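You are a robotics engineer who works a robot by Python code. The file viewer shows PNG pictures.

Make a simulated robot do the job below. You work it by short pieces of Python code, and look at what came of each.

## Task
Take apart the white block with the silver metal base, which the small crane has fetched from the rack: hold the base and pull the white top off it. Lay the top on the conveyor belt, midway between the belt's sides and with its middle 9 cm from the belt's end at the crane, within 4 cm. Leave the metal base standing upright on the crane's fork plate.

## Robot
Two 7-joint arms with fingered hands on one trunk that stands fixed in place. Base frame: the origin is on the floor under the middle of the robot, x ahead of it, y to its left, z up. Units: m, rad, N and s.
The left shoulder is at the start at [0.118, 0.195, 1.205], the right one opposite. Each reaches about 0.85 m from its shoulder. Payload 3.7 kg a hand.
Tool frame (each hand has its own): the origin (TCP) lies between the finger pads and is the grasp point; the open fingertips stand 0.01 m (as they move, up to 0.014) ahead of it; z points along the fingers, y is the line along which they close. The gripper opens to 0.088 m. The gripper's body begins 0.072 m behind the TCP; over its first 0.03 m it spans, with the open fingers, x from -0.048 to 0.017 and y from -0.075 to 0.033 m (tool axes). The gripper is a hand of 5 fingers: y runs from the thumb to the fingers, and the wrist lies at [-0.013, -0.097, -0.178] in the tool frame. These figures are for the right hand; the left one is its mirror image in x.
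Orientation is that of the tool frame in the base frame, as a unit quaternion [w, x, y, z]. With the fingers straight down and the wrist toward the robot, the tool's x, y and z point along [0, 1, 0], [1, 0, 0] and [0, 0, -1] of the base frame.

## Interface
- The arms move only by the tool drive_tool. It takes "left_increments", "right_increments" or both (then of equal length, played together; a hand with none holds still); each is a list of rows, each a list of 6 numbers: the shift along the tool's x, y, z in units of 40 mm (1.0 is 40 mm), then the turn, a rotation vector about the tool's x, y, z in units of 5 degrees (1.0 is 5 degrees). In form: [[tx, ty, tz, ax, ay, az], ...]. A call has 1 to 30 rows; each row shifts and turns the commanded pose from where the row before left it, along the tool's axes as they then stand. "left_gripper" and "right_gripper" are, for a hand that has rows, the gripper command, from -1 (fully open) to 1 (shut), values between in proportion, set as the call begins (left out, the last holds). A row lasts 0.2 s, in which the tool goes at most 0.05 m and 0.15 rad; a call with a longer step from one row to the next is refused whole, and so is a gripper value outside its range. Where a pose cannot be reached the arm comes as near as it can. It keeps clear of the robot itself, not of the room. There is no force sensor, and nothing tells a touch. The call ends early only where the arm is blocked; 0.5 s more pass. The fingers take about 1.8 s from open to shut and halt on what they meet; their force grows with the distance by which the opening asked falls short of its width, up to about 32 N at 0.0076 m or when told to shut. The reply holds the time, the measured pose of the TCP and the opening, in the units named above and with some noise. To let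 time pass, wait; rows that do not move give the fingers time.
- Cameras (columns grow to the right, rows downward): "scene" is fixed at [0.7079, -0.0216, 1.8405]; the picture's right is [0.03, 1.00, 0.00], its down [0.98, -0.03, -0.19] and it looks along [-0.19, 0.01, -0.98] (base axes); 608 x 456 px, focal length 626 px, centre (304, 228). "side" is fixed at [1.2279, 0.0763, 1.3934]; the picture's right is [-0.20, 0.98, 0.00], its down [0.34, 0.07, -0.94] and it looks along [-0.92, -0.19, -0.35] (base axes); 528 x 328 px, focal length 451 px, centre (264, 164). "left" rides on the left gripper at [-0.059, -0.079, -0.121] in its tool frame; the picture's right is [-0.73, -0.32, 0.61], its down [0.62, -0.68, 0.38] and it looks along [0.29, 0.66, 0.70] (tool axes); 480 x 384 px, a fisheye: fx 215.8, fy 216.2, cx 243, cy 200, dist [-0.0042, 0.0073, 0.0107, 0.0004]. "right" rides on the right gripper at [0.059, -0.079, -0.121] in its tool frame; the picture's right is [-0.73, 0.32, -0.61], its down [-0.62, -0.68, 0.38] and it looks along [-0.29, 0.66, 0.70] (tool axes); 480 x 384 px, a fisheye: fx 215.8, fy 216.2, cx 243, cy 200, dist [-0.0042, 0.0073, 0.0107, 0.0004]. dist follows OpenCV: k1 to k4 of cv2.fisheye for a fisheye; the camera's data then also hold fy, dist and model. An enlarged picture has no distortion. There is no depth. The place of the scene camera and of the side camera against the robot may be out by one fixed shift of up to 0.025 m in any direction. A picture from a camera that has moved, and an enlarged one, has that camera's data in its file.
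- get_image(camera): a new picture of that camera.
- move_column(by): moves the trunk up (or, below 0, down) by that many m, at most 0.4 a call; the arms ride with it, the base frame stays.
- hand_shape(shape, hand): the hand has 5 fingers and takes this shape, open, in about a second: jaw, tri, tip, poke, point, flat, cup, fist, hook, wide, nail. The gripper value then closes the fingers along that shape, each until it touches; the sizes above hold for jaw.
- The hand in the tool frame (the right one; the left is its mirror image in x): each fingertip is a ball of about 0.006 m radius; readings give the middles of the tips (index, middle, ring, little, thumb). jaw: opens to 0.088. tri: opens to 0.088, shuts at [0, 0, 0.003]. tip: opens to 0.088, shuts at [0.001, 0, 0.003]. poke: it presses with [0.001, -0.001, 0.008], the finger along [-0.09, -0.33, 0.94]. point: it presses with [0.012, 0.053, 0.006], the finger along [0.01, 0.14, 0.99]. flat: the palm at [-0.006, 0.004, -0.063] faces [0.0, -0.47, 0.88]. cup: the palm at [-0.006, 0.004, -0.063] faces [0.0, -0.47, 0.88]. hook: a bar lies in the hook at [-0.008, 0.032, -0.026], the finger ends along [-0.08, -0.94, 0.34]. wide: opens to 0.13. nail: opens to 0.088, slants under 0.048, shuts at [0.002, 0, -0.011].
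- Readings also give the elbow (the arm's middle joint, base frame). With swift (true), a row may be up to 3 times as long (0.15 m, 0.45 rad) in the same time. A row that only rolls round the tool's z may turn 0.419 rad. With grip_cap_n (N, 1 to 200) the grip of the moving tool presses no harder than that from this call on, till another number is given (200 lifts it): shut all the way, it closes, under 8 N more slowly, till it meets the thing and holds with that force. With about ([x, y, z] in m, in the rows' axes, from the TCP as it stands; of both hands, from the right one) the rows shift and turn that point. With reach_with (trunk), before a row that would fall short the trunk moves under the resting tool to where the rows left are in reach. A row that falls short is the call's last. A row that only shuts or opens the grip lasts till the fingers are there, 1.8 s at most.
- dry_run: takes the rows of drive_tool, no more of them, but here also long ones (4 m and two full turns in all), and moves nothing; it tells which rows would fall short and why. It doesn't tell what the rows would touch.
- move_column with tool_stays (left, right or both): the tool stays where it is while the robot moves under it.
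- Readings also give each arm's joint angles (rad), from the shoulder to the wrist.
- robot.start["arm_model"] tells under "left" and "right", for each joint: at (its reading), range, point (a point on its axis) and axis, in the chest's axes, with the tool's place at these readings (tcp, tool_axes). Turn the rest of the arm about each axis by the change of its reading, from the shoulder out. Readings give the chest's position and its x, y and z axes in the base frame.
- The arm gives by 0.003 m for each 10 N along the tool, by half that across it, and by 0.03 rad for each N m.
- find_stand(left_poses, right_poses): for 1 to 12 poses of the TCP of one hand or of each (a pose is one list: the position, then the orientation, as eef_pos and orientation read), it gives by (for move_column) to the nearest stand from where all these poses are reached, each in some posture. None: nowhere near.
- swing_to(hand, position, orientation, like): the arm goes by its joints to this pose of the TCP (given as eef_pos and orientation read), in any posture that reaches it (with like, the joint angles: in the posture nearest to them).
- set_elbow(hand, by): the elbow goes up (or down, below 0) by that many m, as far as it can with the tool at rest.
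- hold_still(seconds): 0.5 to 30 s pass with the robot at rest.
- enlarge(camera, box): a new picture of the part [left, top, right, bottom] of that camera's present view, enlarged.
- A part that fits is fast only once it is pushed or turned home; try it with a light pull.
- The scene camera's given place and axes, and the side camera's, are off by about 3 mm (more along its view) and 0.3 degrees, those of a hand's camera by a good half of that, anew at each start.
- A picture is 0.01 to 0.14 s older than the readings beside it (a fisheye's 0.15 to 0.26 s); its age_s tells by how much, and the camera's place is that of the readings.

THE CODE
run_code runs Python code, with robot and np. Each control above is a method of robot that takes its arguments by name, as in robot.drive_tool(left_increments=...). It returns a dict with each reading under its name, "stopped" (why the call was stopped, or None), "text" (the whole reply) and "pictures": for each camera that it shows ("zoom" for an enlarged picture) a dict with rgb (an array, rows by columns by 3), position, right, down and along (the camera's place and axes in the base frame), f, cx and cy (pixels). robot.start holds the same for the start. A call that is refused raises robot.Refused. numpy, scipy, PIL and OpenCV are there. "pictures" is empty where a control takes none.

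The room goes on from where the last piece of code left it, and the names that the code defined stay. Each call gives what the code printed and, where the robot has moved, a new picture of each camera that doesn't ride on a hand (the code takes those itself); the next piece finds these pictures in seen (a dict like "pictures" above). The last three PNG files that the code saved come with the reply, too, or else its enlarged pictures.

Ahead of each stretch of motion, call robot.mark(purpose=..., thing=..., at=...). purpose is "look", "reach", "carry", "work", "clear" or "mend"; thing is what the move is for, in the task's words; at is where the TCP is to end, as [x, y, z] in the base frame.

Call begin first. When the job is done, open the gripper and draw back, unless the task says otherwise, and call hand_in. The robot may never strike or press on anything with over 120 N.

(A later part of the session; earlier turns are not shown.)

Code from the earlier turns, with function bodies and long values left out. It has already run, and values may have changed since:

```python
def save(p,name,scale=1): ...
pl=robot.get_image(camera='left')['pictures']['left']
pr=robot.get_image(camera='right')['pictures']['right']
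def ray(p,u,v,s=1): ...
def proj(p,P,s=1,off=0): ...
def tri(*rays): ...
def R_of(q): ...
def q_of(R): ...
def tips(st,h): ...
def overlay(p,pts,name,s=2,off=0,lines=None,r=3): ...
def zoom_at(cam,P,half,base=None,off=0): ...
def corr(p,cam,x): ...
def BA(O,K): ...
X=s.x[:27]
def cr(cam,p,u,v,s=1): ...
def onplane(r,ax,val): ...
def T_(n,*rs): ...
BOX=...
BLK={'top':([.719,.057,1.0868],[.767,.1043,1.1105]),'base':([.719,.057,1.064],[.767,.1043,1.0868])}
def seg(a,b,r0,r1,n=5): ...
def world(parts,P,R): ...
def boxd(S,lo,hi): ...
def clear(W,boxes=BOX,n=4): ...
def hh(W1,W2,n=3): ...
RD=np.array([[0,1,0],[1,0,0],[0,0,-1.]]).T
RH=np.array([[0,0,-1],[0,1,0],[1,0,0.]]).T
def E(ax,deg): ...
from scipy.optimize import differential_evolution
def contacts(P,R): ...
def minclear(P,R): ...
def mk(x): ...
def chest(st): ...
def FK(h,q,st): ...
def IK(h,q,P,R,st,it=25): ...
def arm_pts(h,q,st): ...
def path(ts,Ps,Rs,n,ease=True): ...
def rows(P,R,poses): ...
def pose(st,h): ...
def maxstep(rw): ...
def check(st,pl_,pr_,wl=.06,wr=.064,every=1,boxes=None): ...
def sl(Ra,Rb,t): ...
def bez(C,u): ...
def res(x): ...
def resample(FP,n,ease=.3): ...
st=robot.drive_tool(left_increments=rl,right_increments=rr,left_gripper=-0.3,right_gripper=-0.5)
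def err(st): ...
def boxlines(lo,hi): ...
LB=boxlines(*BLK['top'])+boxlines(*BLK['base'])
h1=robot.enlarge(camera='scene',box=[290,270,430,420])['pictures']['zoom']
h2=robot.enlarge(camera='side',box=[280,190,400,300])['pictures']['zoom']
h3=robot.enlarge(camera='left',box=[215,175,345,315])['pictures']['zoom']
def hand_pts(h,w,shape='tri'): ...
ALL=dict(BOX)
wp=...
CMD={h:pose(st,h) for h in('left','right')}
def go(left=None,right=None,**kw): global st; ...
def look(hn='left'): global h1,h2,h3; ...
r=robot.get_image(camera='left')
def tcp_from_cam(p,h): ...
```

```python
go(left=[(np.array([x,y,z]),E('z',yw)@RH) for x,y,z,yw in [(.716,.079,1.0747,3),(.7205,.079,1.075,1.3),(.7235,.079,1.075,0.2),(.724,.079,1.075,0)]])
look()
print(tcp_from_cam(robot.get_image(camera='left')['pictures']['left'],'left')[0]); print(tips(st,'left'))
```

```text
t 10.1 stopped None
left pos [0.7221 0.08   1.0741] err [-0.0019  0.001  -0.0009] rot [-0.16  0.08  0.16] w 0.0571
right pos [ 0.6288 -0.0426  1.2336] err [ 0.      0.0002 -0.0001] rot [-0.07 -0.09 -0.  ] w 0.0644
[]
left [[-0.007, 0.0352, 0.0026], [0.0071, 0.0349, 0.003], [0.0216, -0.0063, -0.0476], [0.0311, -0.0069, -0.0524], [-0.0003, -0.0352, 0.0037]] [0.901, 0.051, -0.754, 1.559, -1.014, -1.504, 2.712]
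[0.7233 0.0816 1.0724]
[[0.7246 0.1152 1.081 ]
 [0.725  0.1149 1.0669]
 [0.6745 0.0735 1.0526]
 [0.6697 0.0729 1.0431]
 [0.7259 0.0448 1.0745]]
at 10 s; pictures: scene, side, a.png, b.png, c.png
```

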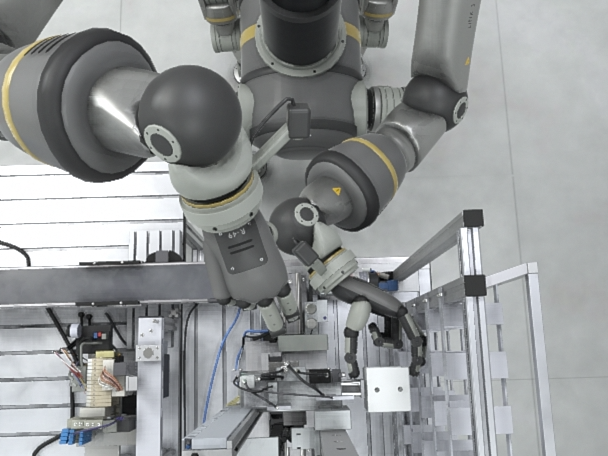

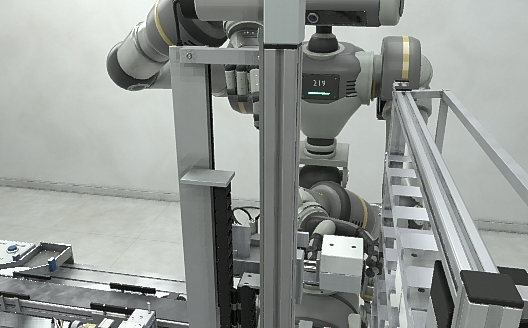

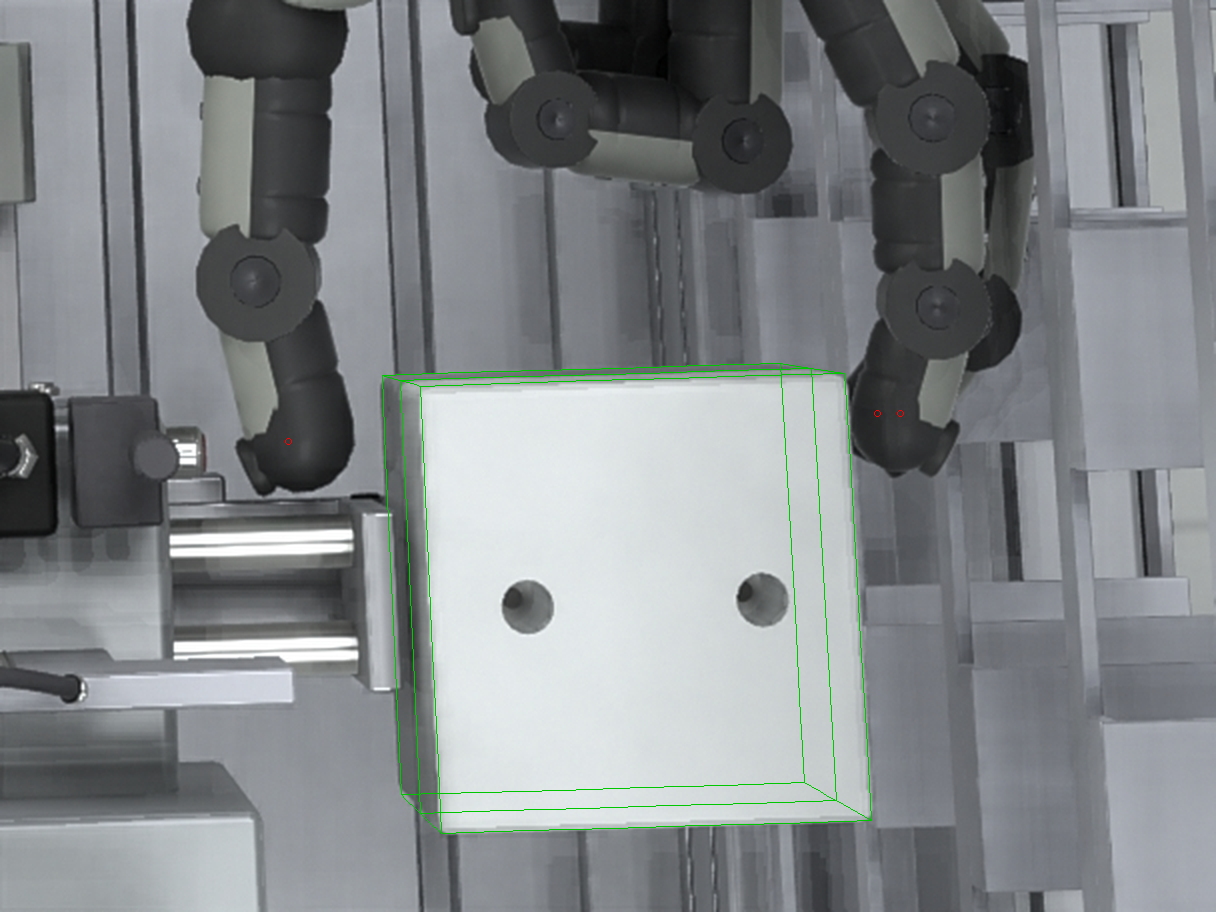

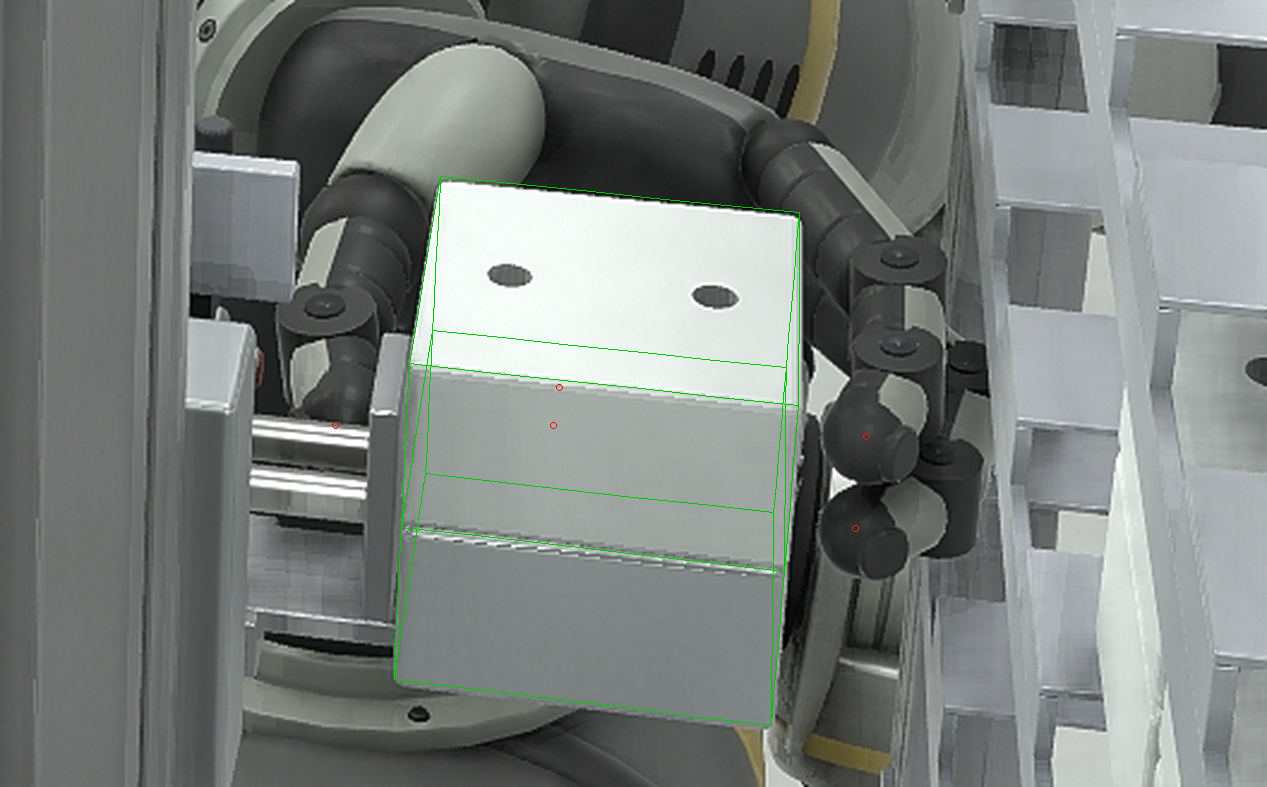

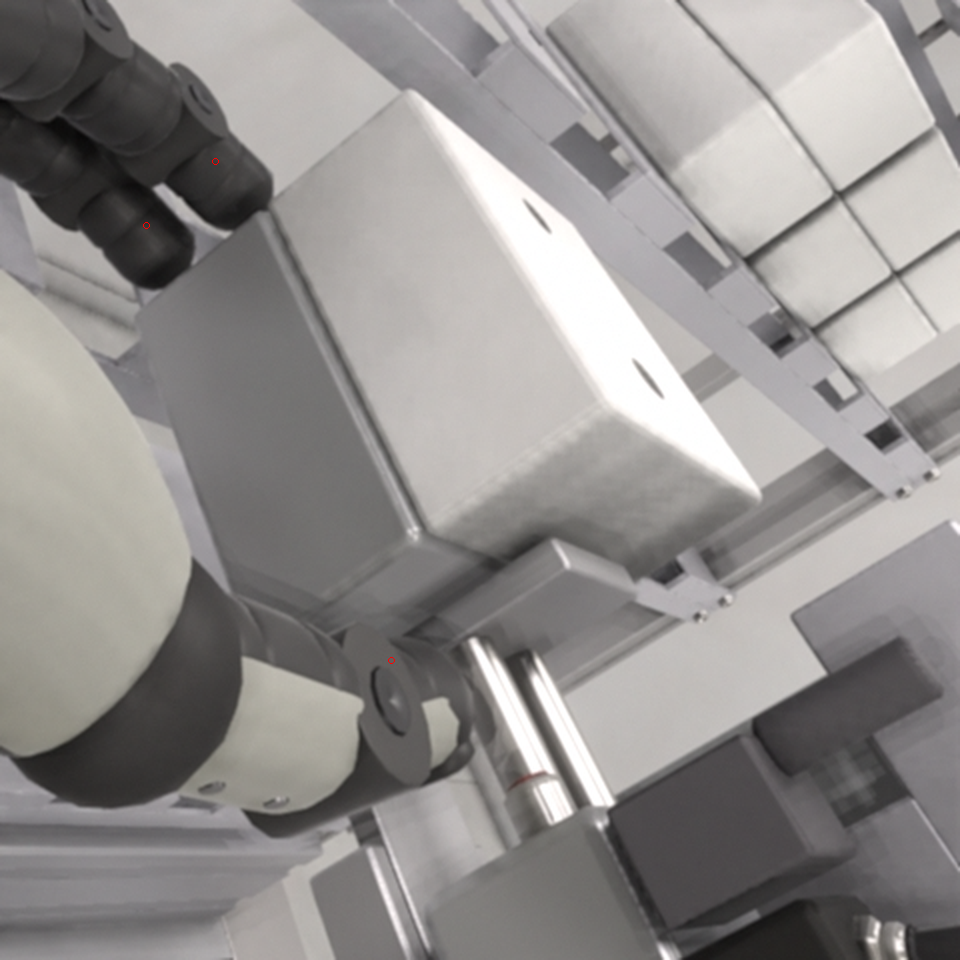

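```python
for n,(u1,v1,u2,v2) in dict(iDIP=(899,346,938,306),tIP=(324,305,255,281),itip=(866,437,898,423),mtip=(858,530,882,423),ttip=(345,418,303,441)).items():
    P,e=tri(cr('side',h2,u1,v1,2.4),cr('scene',h1,u2,v2,2)); print(n,P,round(e[0],4))
print(tcp_from_cam(robot.get_image(camera='left')['pictures']['left'],'left')[0])
```

```text
iDIP [0.7124 0.1191 1.088 ] 0.0
tIP [0.7074 0.0411 1.082 ] 0.0
itip [0.7256 0.1149 1.0815] 0.0001
mtip [0.7261 0.1152 1.0674] 0.0001
ttip [0.7259 0.0462 1.0758] 0.0001
[0.7233 0.0816 1.0724]
at 10 s; pictures: none, as the robot has not moved
```

```python
robot.mark(purpose='reach',thing='metal base',at=[0.7228,0.0805,1.0745])
P,R=CMD['left']
go(left=[(P+[0,0,.0005],R)]*4,left_gripper=1.0,grip_cap_n=24)
look()
print(tcp_from_cam(robot.get_image(camera='left')['pictures']['left'],'left')[0]); print(tips(st,'left'))
```

```text
t 11.8 stopped None
left pos [0.7246 0.081  1.0743] err [ 0.0006  0.002  -0.0012] rot [-0.16  0.08  0.16] w 0.0371
right pos [ 0.6289 -0.0427  1.2336] err [ 0.0001  0.0001 -0.0001] rot [-0.07 -0.09 -0.  ] w 0.0644
[]
left [[-0.007, 0.0253, 0.0033], [0.0084, 0.0269, 0.0027], [0.0204, -0.0058, -0.0524], [0.0312, -0.006, -0.0574], [0.0002, -0.0278, 0.0022]] [0.902, 0.049, -0.752, 1.559, -1.016, -1.506, 2.71]
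[0.7227 0.0819 1.0736]
[[0.7278 0.1063 1.0812]
 [0.7272 0.1079 1.0658]
 [0.6722 0.075  1.054 ]
 [0.6672 0.0747 1.0432]
 [0.7269 0.0532 1.0742]]
at 12 s; pictures: scene, side, a.png, b.png, c.png
```

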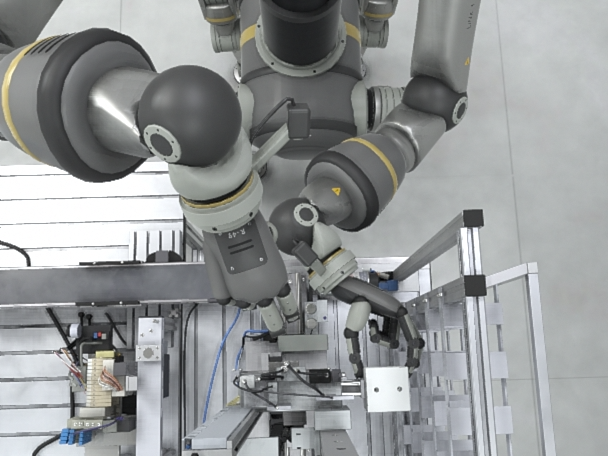

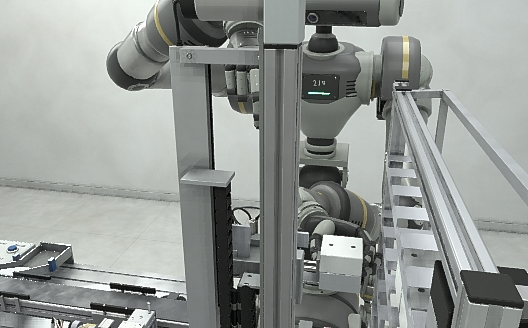

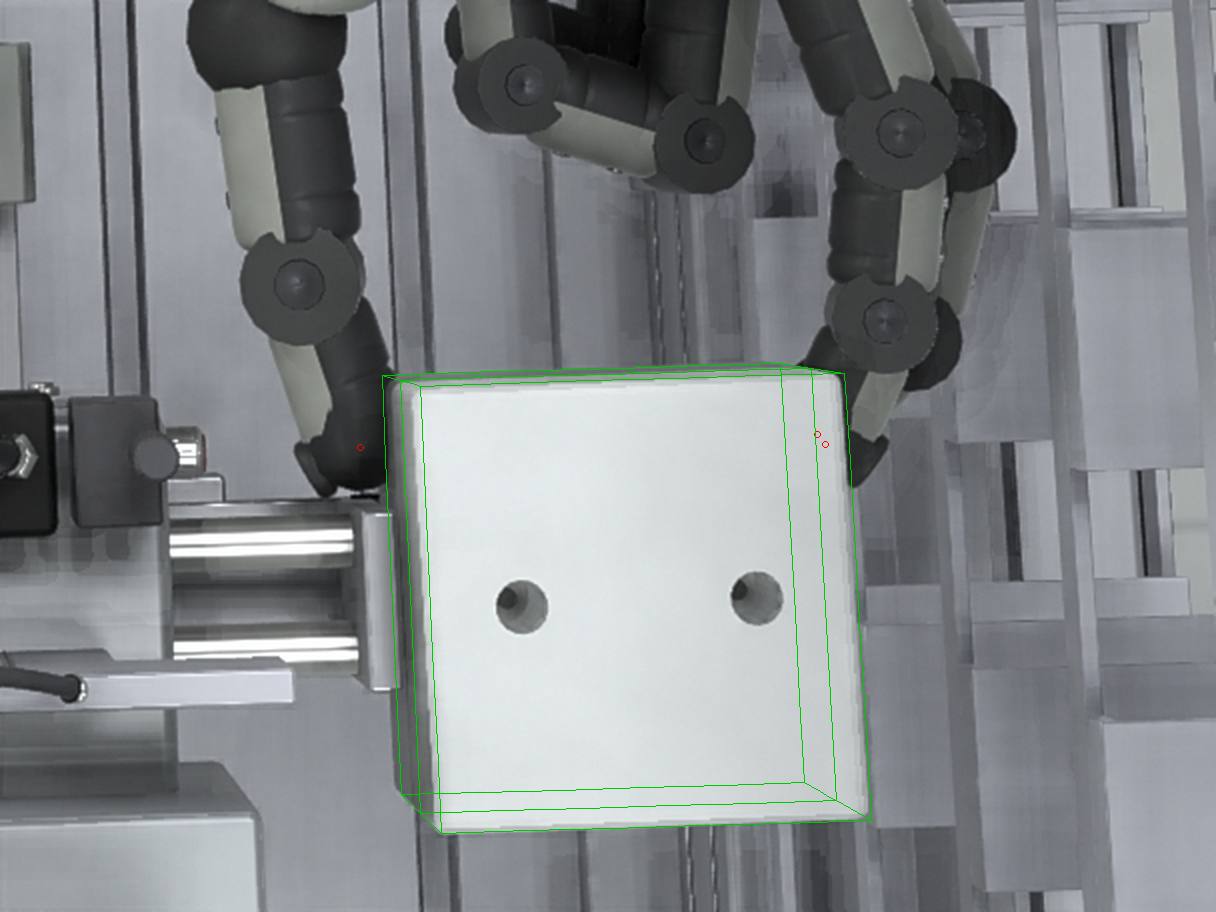

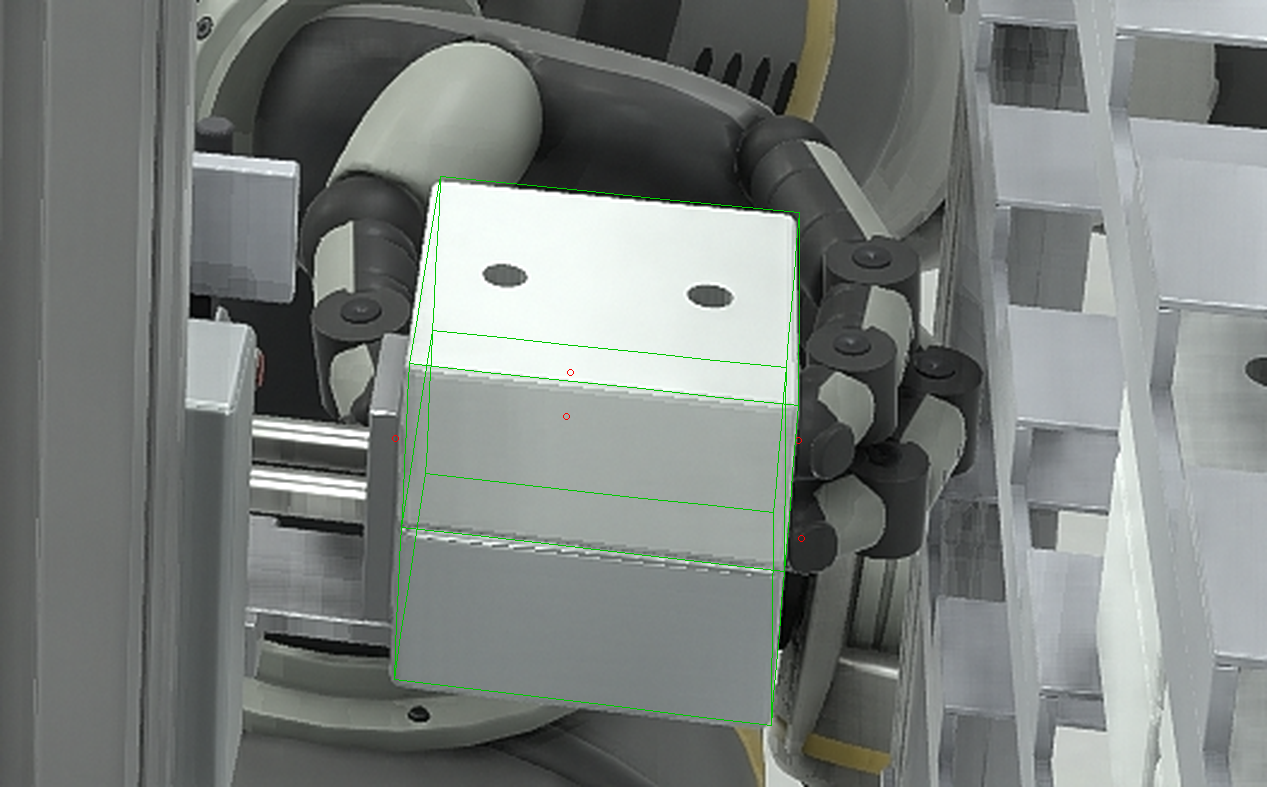

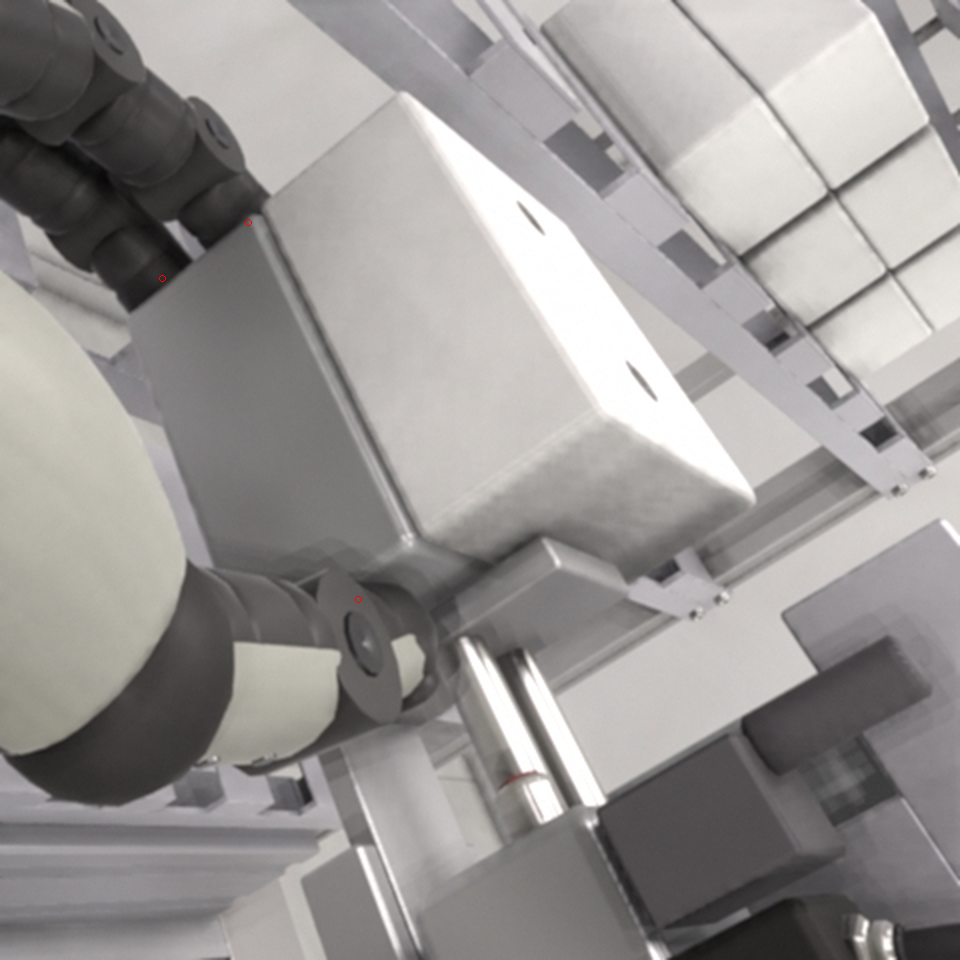

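```python
HP=hand_pts('right',.0644); Sall=np.vstack(list(HP.values()))
for amax in(12,16,20):
    def cost(x):
        P,R=mk(x); C=contacts(P,R)
        l=0.5*(C[0]+C[1])-C[2]; ang=np.degrees(np.arctan2(np.hypot(l[1],l[2]),.048))
        pen=max(0,ang-amax)*0.002+np.maximum(0,C[:,2]-1.102).sum()*3+np.maximum(0,1.095-C[:,2]).sum()*3+np.maximum(0,C[:,1]-.097).sum()*3
        return -minclear(P,R)+pen
    r=differential_evolution(cost,[(0,30),(0,30),(-12,8),(.07,.095),(1.095,1.11)],seed=0,maxiter=40,popsize=10,polish=False)
    P,R=mk(r.x); print(amax,r.x,clear(world(HP,P,R),n=6)); print(contacts(P,R).round(4).tolist())
WLh=world(hand_pts('left',.042),*pose(st,'left'))
for P in([.743,.078,1.102],[.743,.078,1.125],[.743,.078,1.15]):
    R=E('z',15)@E('y',-4)@E('x',3.5)@RD
    W=world(HP,np.array(P),R); print(P,clear(W,ALL,8),hh(W,WLh,2))
```

```text
12 [ 7.4977  9.6552 -1.5097  0.0764  1.1032] [(0.0036, 'cam', 'post2'), (0.0036, 'little', 'bracket'), (0.0036, 'palm', 'mast'), (0.0037, 'ring', 'bracket'), (0.0077, 'ring', 'mast'), (0.0081, 'little', 'cables')]
[[0.773, 0.089, 1.102], [0.773, 0.0746, 1.1001], [0.713, 0.0716, 1.1004]]
16 [ 4.9569 12.7153 -3.5228  0.0758  1.1024] [(0.0047, 'cam', 'post2'), (0.0047, 'little', 'bracket'), (0.0047, 'palm', 'mast'), (0.0047, 'ring', 'bracket'), (0.01, 'ring', 'mast'), (0.0104, 'little', 'cables')]
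[[0.773, 0.0899, 1.102], [0.773, 0.0753, 1.1006], [0.713, 0.0692, 1.0985]]
20 [ 2.2719 15.7902 -5.0396  0.0755  1.1018] [(0.0061, 'cam', 'post2'), (0.0061, 'little', 'bracket'), (0.0061, 'palm', 'mast'), (0.0061, 'ring', 'bracket'), (0.0117, 'little', 'mast'), (0.0129, 'ring', 'mast')]
[[0.773, 0.0914, 1.102], [0.773, 0.0766, 1.1011], [0.713, 0.0671, 1.097]]
[0.743, 0.078, 1.102] [(0.0038, 'cam', 'post2'), (0.005, 'palm', 'mast'), (0.0051, 'index', 'top'), (0.0055, 'little', 'bracket'), (0.007, 'thumb', 'top'), (0.0076, 'ring', 'bracket'), (0.0089, 'middle', 'top'), (0.0099, 'thumb', 'base')] [(0.0171, 'thumb', 'thumb'), (0.035, 'thumb', 'ring')]
[0.743, 0.078, 1.125] [(0.0038, 'cam', 'post2'), (0.004, 'cam', 'topbar'), (0.005, 'palm', 'mast'), (0.0095, 'thumb', 'top'), (0.0114, 'little', 'mast'), (0.0124, 'index', 'top'), (0.0125, 'ring', 'mast'), (0.0142, 'middle', 'top')] [(0.0358, 'thumb', 'thumb'), (0.0468, 'thumb', 'index')]
[0.743, 0.078, 1.15] [(0.0036, 'cam', 'topbar'), (0.0038, 'cam', 'post2'), (0.005, 'palm', 'mast'), (0.0114, 'little', 'mast'), (0.0125, 'ring', 'mast'), (0.0246, 'cam', 'frame'), (0.0262, 'index', 'bar1'), (0.0264, 'cam', 'post1')] [(0.0589, 'thumb', 'thumb'), (0.0652, 'thumb', 'index')]
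at 12 s; pictures: none, as the robot has not moved
```

```python
RRg=E('z',15)@E('y',-4.5)@E('x',3)@RD
P,R=CMD['right']
pR=path([0,.45,.75,1],[P,[.69,.025,1.195],[.727,.063,1.158],[.739,.072,1.128]],[R,sl(R,RRg,.5),RRg,RRg],10)
for p_,r_ in pR:
    W=world(HP,p_,r_); print(p_,clear(W,ALL,2),hh(W,WLh,1))
q=check(st,None,pR,wl=.042,every=3)
d=robot.dry_run(right_increments=rows(*CMD['right'],pR)); print(d['text'])
d=robot.dry_run(right_increments=rows(*CMD['right'],pR+[(np.array([.743,.0755,1.102]),RRg),(np.array([.743,.0755,1.14]),RRg)])); print(d['text'])
```

```text
[ 0.6379 -0.0324  1.2294] [(0.0675, 'middle', 'duct'), (0.0802, 'palm', 'duct')] [(0.0661, 'thumb', 'cam')]
[ 0.6502 -0.0185  1.2227] [(0.0645, 'middle', 'duct'), (0.0685, 'palm', 'duct')] [(0.0578, 'thumb', 'cam')]
[ 0.6647 -0.0024  1.2136] [(0.058, 'palm', 'duct'), (0.0626, 'middle', 'mast')] [(0.0524, 'thumb', 'cam')]
[0.6804 0.0147 1.2024] [(0.0469, 'middle', 'mast'), (0.0526, 'palm', 'duct')] [(0.0533, 'thumb', 'cam')]
[0.6967 0.0322 1.1895] [(0.0306, 'middle', 'mast'), (0.0449, 'middle', 'cables')] [(0.062, 'thumb', 'cam')]
[0.714  0.0504 1.1741] [(0.0185, 'middle', 'mast'), (0.034, 'palm', 'mast')] [(0.0717, 'thumb', 'thumb')]
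[0.7264 0.0625 1.159 ] [(0.0185, 'cam', 'topbar'), (0.021, 'middle', 'mast')] [(0.0594, 'thumb', 'thumb')]
[0.7332 0.0681 1.1461] [(0.0127, 'cam', 'topbar'), (0.0149, 'palm', 'mast')] [(0.0504, 'thumb', 'thumb')]
[0.7374 0.0712 1.1356] [(0.0095, 'cam', 'topbar'), (0.0108, 'palm', 'mast')] [(0.0424, 'thumb', 'thumb')]
[0.739 0.072 1.128] [(0.0089, 'cam', 'topbar'), (0.0091, 'palm', 'mast')] [(0.0356, 'thumb', 'thumb')]
0  r [ 0.638 -0.032  1.229] e0.000 el[ 0.42 -0.33  1.26] q6 1.53 (0.0676, 'middle', 'duct') (0.1711, 'fore', 'duct') (0.0661, 'cam', 'thumb')
3  r [0.68  0.015 1.202] e0.000 el[ 0.44 -0.28  1.25] q6 1.44 (0.047, 'middle', 'mast') (0.1265, 'fore', 'duct') (0.0535, 'cam', 'thumb')
6  r [0.726 0.063 1.159] e0.000 el[ 0.45 -0.23  1.24] q6 1.31 (0.0185, 'cam', 'topbar') (0.0722, 'fore', 'topbar') (0.0594, 'thumb', 'thumb')
9  r [0.739 0.072 1.128] e0.000 el[ 0.45 -0.21  1.22] q6 1.25 (0.0089, 'cam', 'topbar') (0.0555, 'fore', 'post2') (0.0357, 'thumb', 'thumb')
every row is in reach
right fingertips at the last pose, as now bent (base frame): [[0.775, 0.092, 1.128], [0.779, 0.078, 1.129], [0.736, 0.05, 1.174], [0.737, 0.04, 1.178], [0.702, 0.065, 1.124]]
every row is in reach
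right fingertips at the last pose, as now bent (base frame): [[0.779, 0.096, 1.14], [0.783, 0.082, 1.141], [0.74, 0.053, 1.186], [0.741, 0.043, 1.19], [0.706, 0.068, 1.136]]
at 12 s; pictures: scene, side
```

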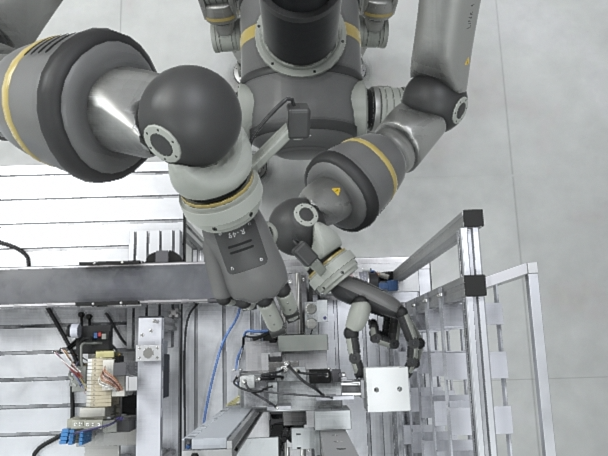

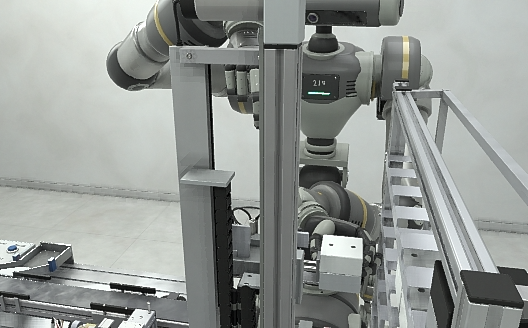

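```python
robot.mark(purpose='reach',thing='white top',at=[0.743,0.0755,1.102])
go(right=pR)
def look2():
    global h1,h2,h3
    h1=robot.enlarge(camera='scene',box=[290,250,500,440])['pictures']['zoom']; overlay(corr(h1,'scene',X),tips(st,'right'),'a.png',2,lines=LB)
    h2=robot.enlarge(camera='side',box=[285,175,405,300])['pictures']['zoom']; overlay(corr(h2,'side',X),tips(st,'right'),'b.png',2.6)
    h3=robot.enlarge(camera='left',box=[230,150,400,320])['pictures']['zoom']; overlay(h3,tips(st,'right'),'c.png',2)
look2()
```

```text
t 14.2 stopped None
left pos [0.7245 0.0809 1.0744] err [ 0.0005  0.0019 -0.0011] rot [-0.16  0.08  0.16] w 0.0361
right pos [0.7393 0.0741 1.1291] err [0.0003 0.0021 0.0011] rot [-0.25  0.06  0.17] w 0.0644
[]
right [[0.0073, 0.0388, 0.004], [-0.0066, 0.0389, 0.0029], [-0.021, -0.006, -0.0463], [-0.031, -0.0072, -0.0525], [0.0003, -0.0391, 0.0024]] [1.841, 0.131, -1.323, 1.136, -2.098, 1.246, -2.372]
at 14 s; pictures: scene, side, a.png, b.png, c.png
```

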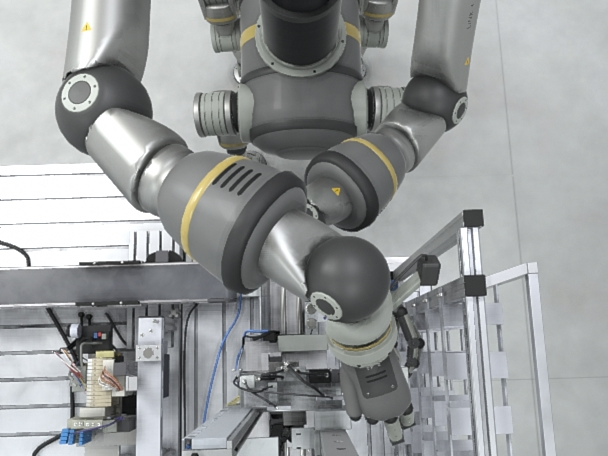

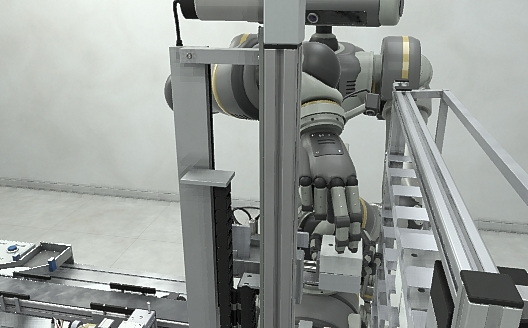

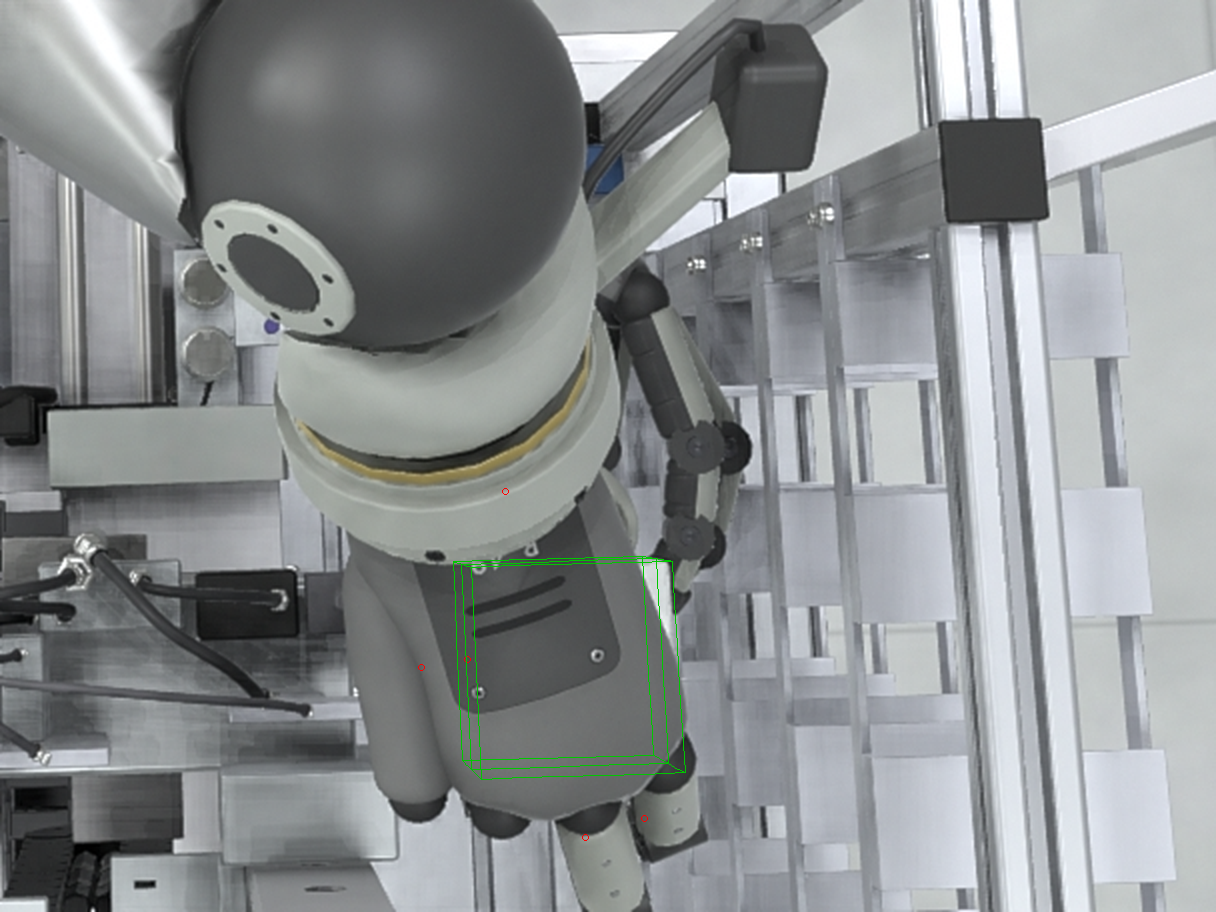

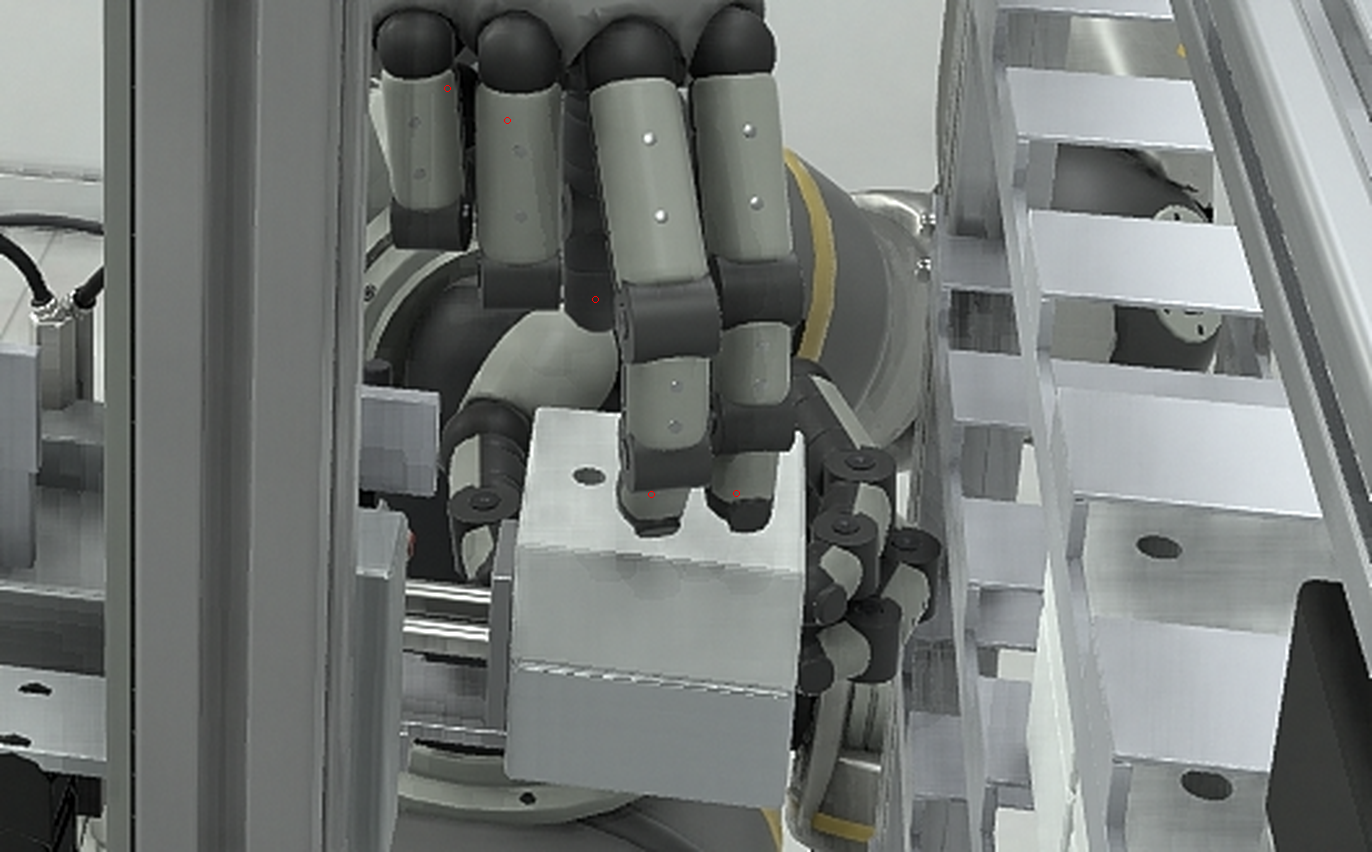

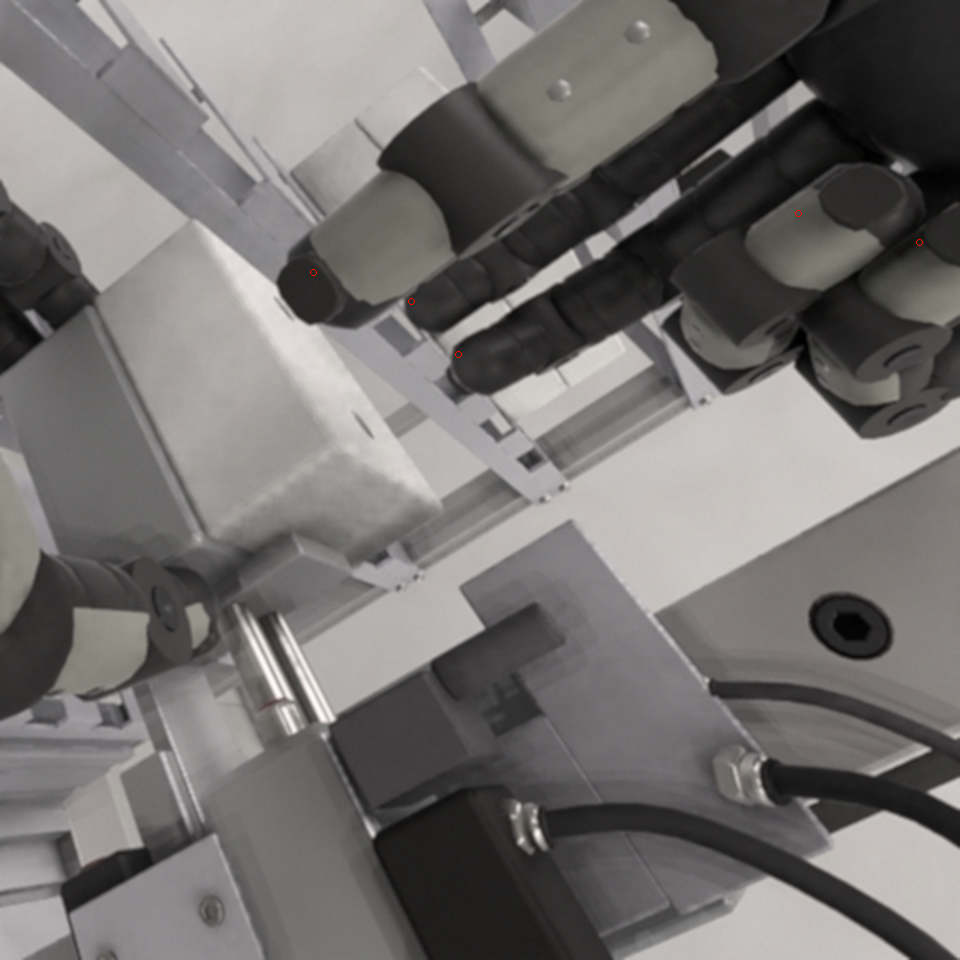

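```python
Pr,Rr=pose(st,'right')
for n,(u1,v1,u2,v2) in dict(lMCP=(416,42,418,793),rMCP=(519,52,497,808),mMCP=(635,62,588,800),iMCP=(733,45,665,763),rivet_i=(755,203,679,830),rivet_m=(660,216,615,893)).items():
    P,e=tri(cr('side',h2,u1,v1,2.6),cr('scene',h1,u2,v2,2)); print(n,P,Rr.T@(P-Pr),round(e[0],4))
print('cam edge',onplane(cr('scene',h1,827,80,2),2,1.262),onplane(cr('scene',h1,812,168,2),2,1.25))
print('little PIP bottom',onplane(cr('side',h2,430,250,2.6),0,0.768),'ring',onplane(cr('side',h2,520,309,2.6),0,0.771))
print('index bottom',onplane(cr('side',h2,742,531,2.6),0,0.779),'thumb bottom',onplane(cr('side',h2,595,331,2.6),0,0.703))
print(tips(st,'right'))
h4=robot.enlarge(camera='right',box=[130,150,330,350])['pictures']['zoom']; overlay(h4,tips(st,'right'),'a.png',2,lines=LB)
```

```text
lMCP [0.761  0.0357 1.1972] [-0.0395  0.0161 -0.0691] 0.0001
rMCP [0.7643 0.052  1.1981] [-0.0246  0.0236 -0.0687] 0.0006
mMCP [0.7634 0.0705 1.1976] [-0.0065  0.0274 -0.067 ] 0.0004
iMCP [0.7565 0.086  1.199 ] [ 0.0103  0.0249 -0.0678] 0.0
rivet_i [0.7719 0.0911 1.1789] [ 0.0102  0.0396 -0.0465] 0.0001
rivet_m [0.7839 0.0768 1.1809] [-0.0067  0.0475 -0.0487] 0.0001
cam edge [0.6255 0.1148 1.262 ] [0.6411 0.1134 1.25  ]
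little PIP bottom [0.768  0.0399 1.1637] ring [0.771  0.0551 1.156 ]
index bottom [0.779  0.0928 1.1241] thumb bottom [0.703  0.0647 1.1179]
[[0.7749 0.0915 1.1284]
 [0.7787 0.0781 1.1289]
 [0.7363 0.0492 1.1737]
 [0.7374 0.0389 1.1793]
 [0.7017 0.0643 1.1237]]
at 14 s; pictures: a.png
```

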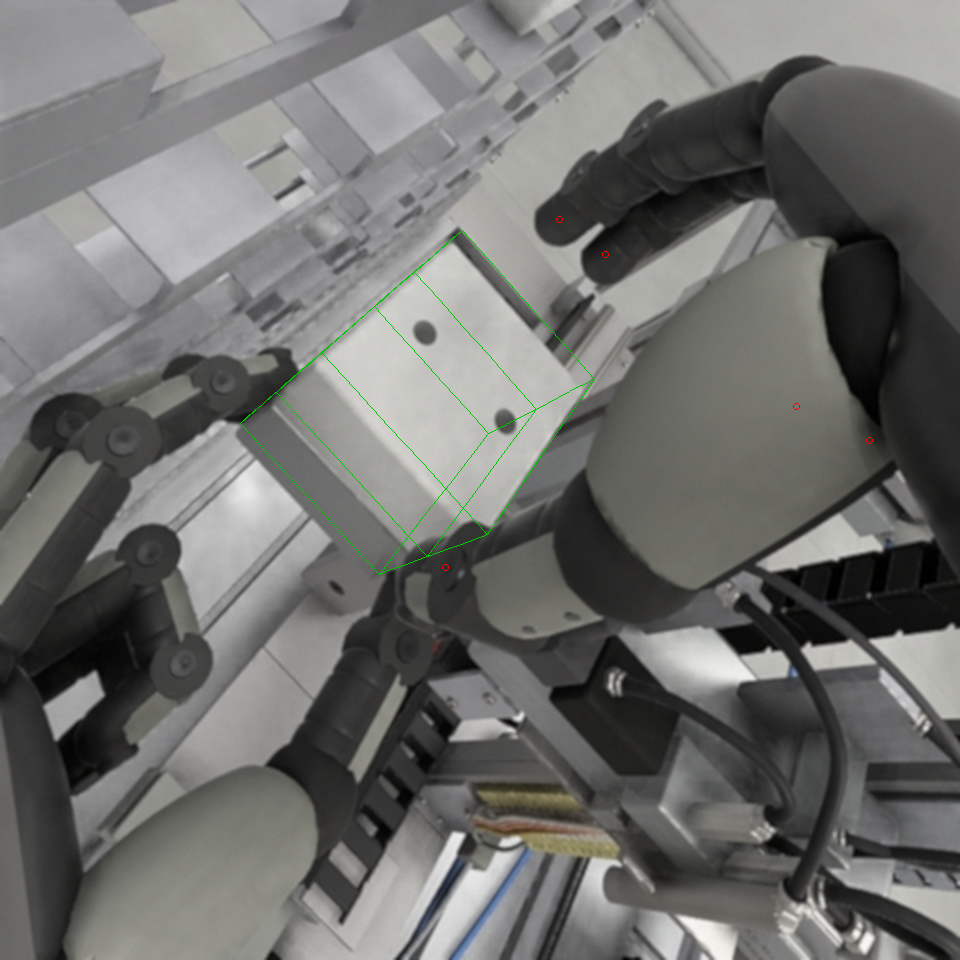

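```python
RRg=E('z',11.5)@E('y',-3.5)@E('x',5)@RD
off=pose(st,'right')[0]-CMD['right'][0]
Pg=np.array([.743,.0765,1.1022])
print(clear(world(HP,Pg,RRg),ALL,8)); print(contacts(Pg,RRg))
P,R=CMD['right']
pR=path([0,.4,1],[P,Pg-off+[0,-.0005,.017],Pg-off],[R,sl(R,RRg,.7),RRg],5)
go(right=pR)
look2(); print(tips(st,'right'))
```

```text
[(0.0018, 'cam', 'post2'), (0.0045, 'little', 'bracket'), (0.005, 'ring', 'bracket'), (0.0054, 'palm', 'mast'), (0.0061, 'index', 'top'), (0.0076, 'thumb', 'top'), (0.009, 'middle', 'top'), (0.0107, 'little', 'cables')]
[[0.773  0.09   1.1018]
 [0.773  0.0754 1.1004]
 [0.713  0.0706 1.0983]]
t 15.7 stopped None
left pos [0.7245 0.0808 1.0744] err [ 0.0005  0.0018 -0.0011] rot [-0.16  0.08  0.16] w 0.0361
right pos [0.7427 0.0766 1.1011] err [-0.      0.0022  0.    ] rot [-0.26 -0.28 -0.21] w 0.0644
[]
right [[0.0073, 0.0388, 0.004], [-0.0066, 0.0389, 0.0029], [-0.021, -0.006, -0.0463], [-0.031, -0.0072, -0.0525], [0.0003, -0.0391, 0.0024]] [1.799, 0.126, -1.342, 1.131, -2.135, 1.223, -2.286]
[[0.7794 0.0917 1.1002]
 [0.7822 0.078  1.1002]
 [0.7388 0.0506 1.145 ]
 [0.7394 0.0401 1.1503]
 [0.7045 0.0695 1.0962]]
at 16 s; pictures: scene, side, a.png, b.png, c.png
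```

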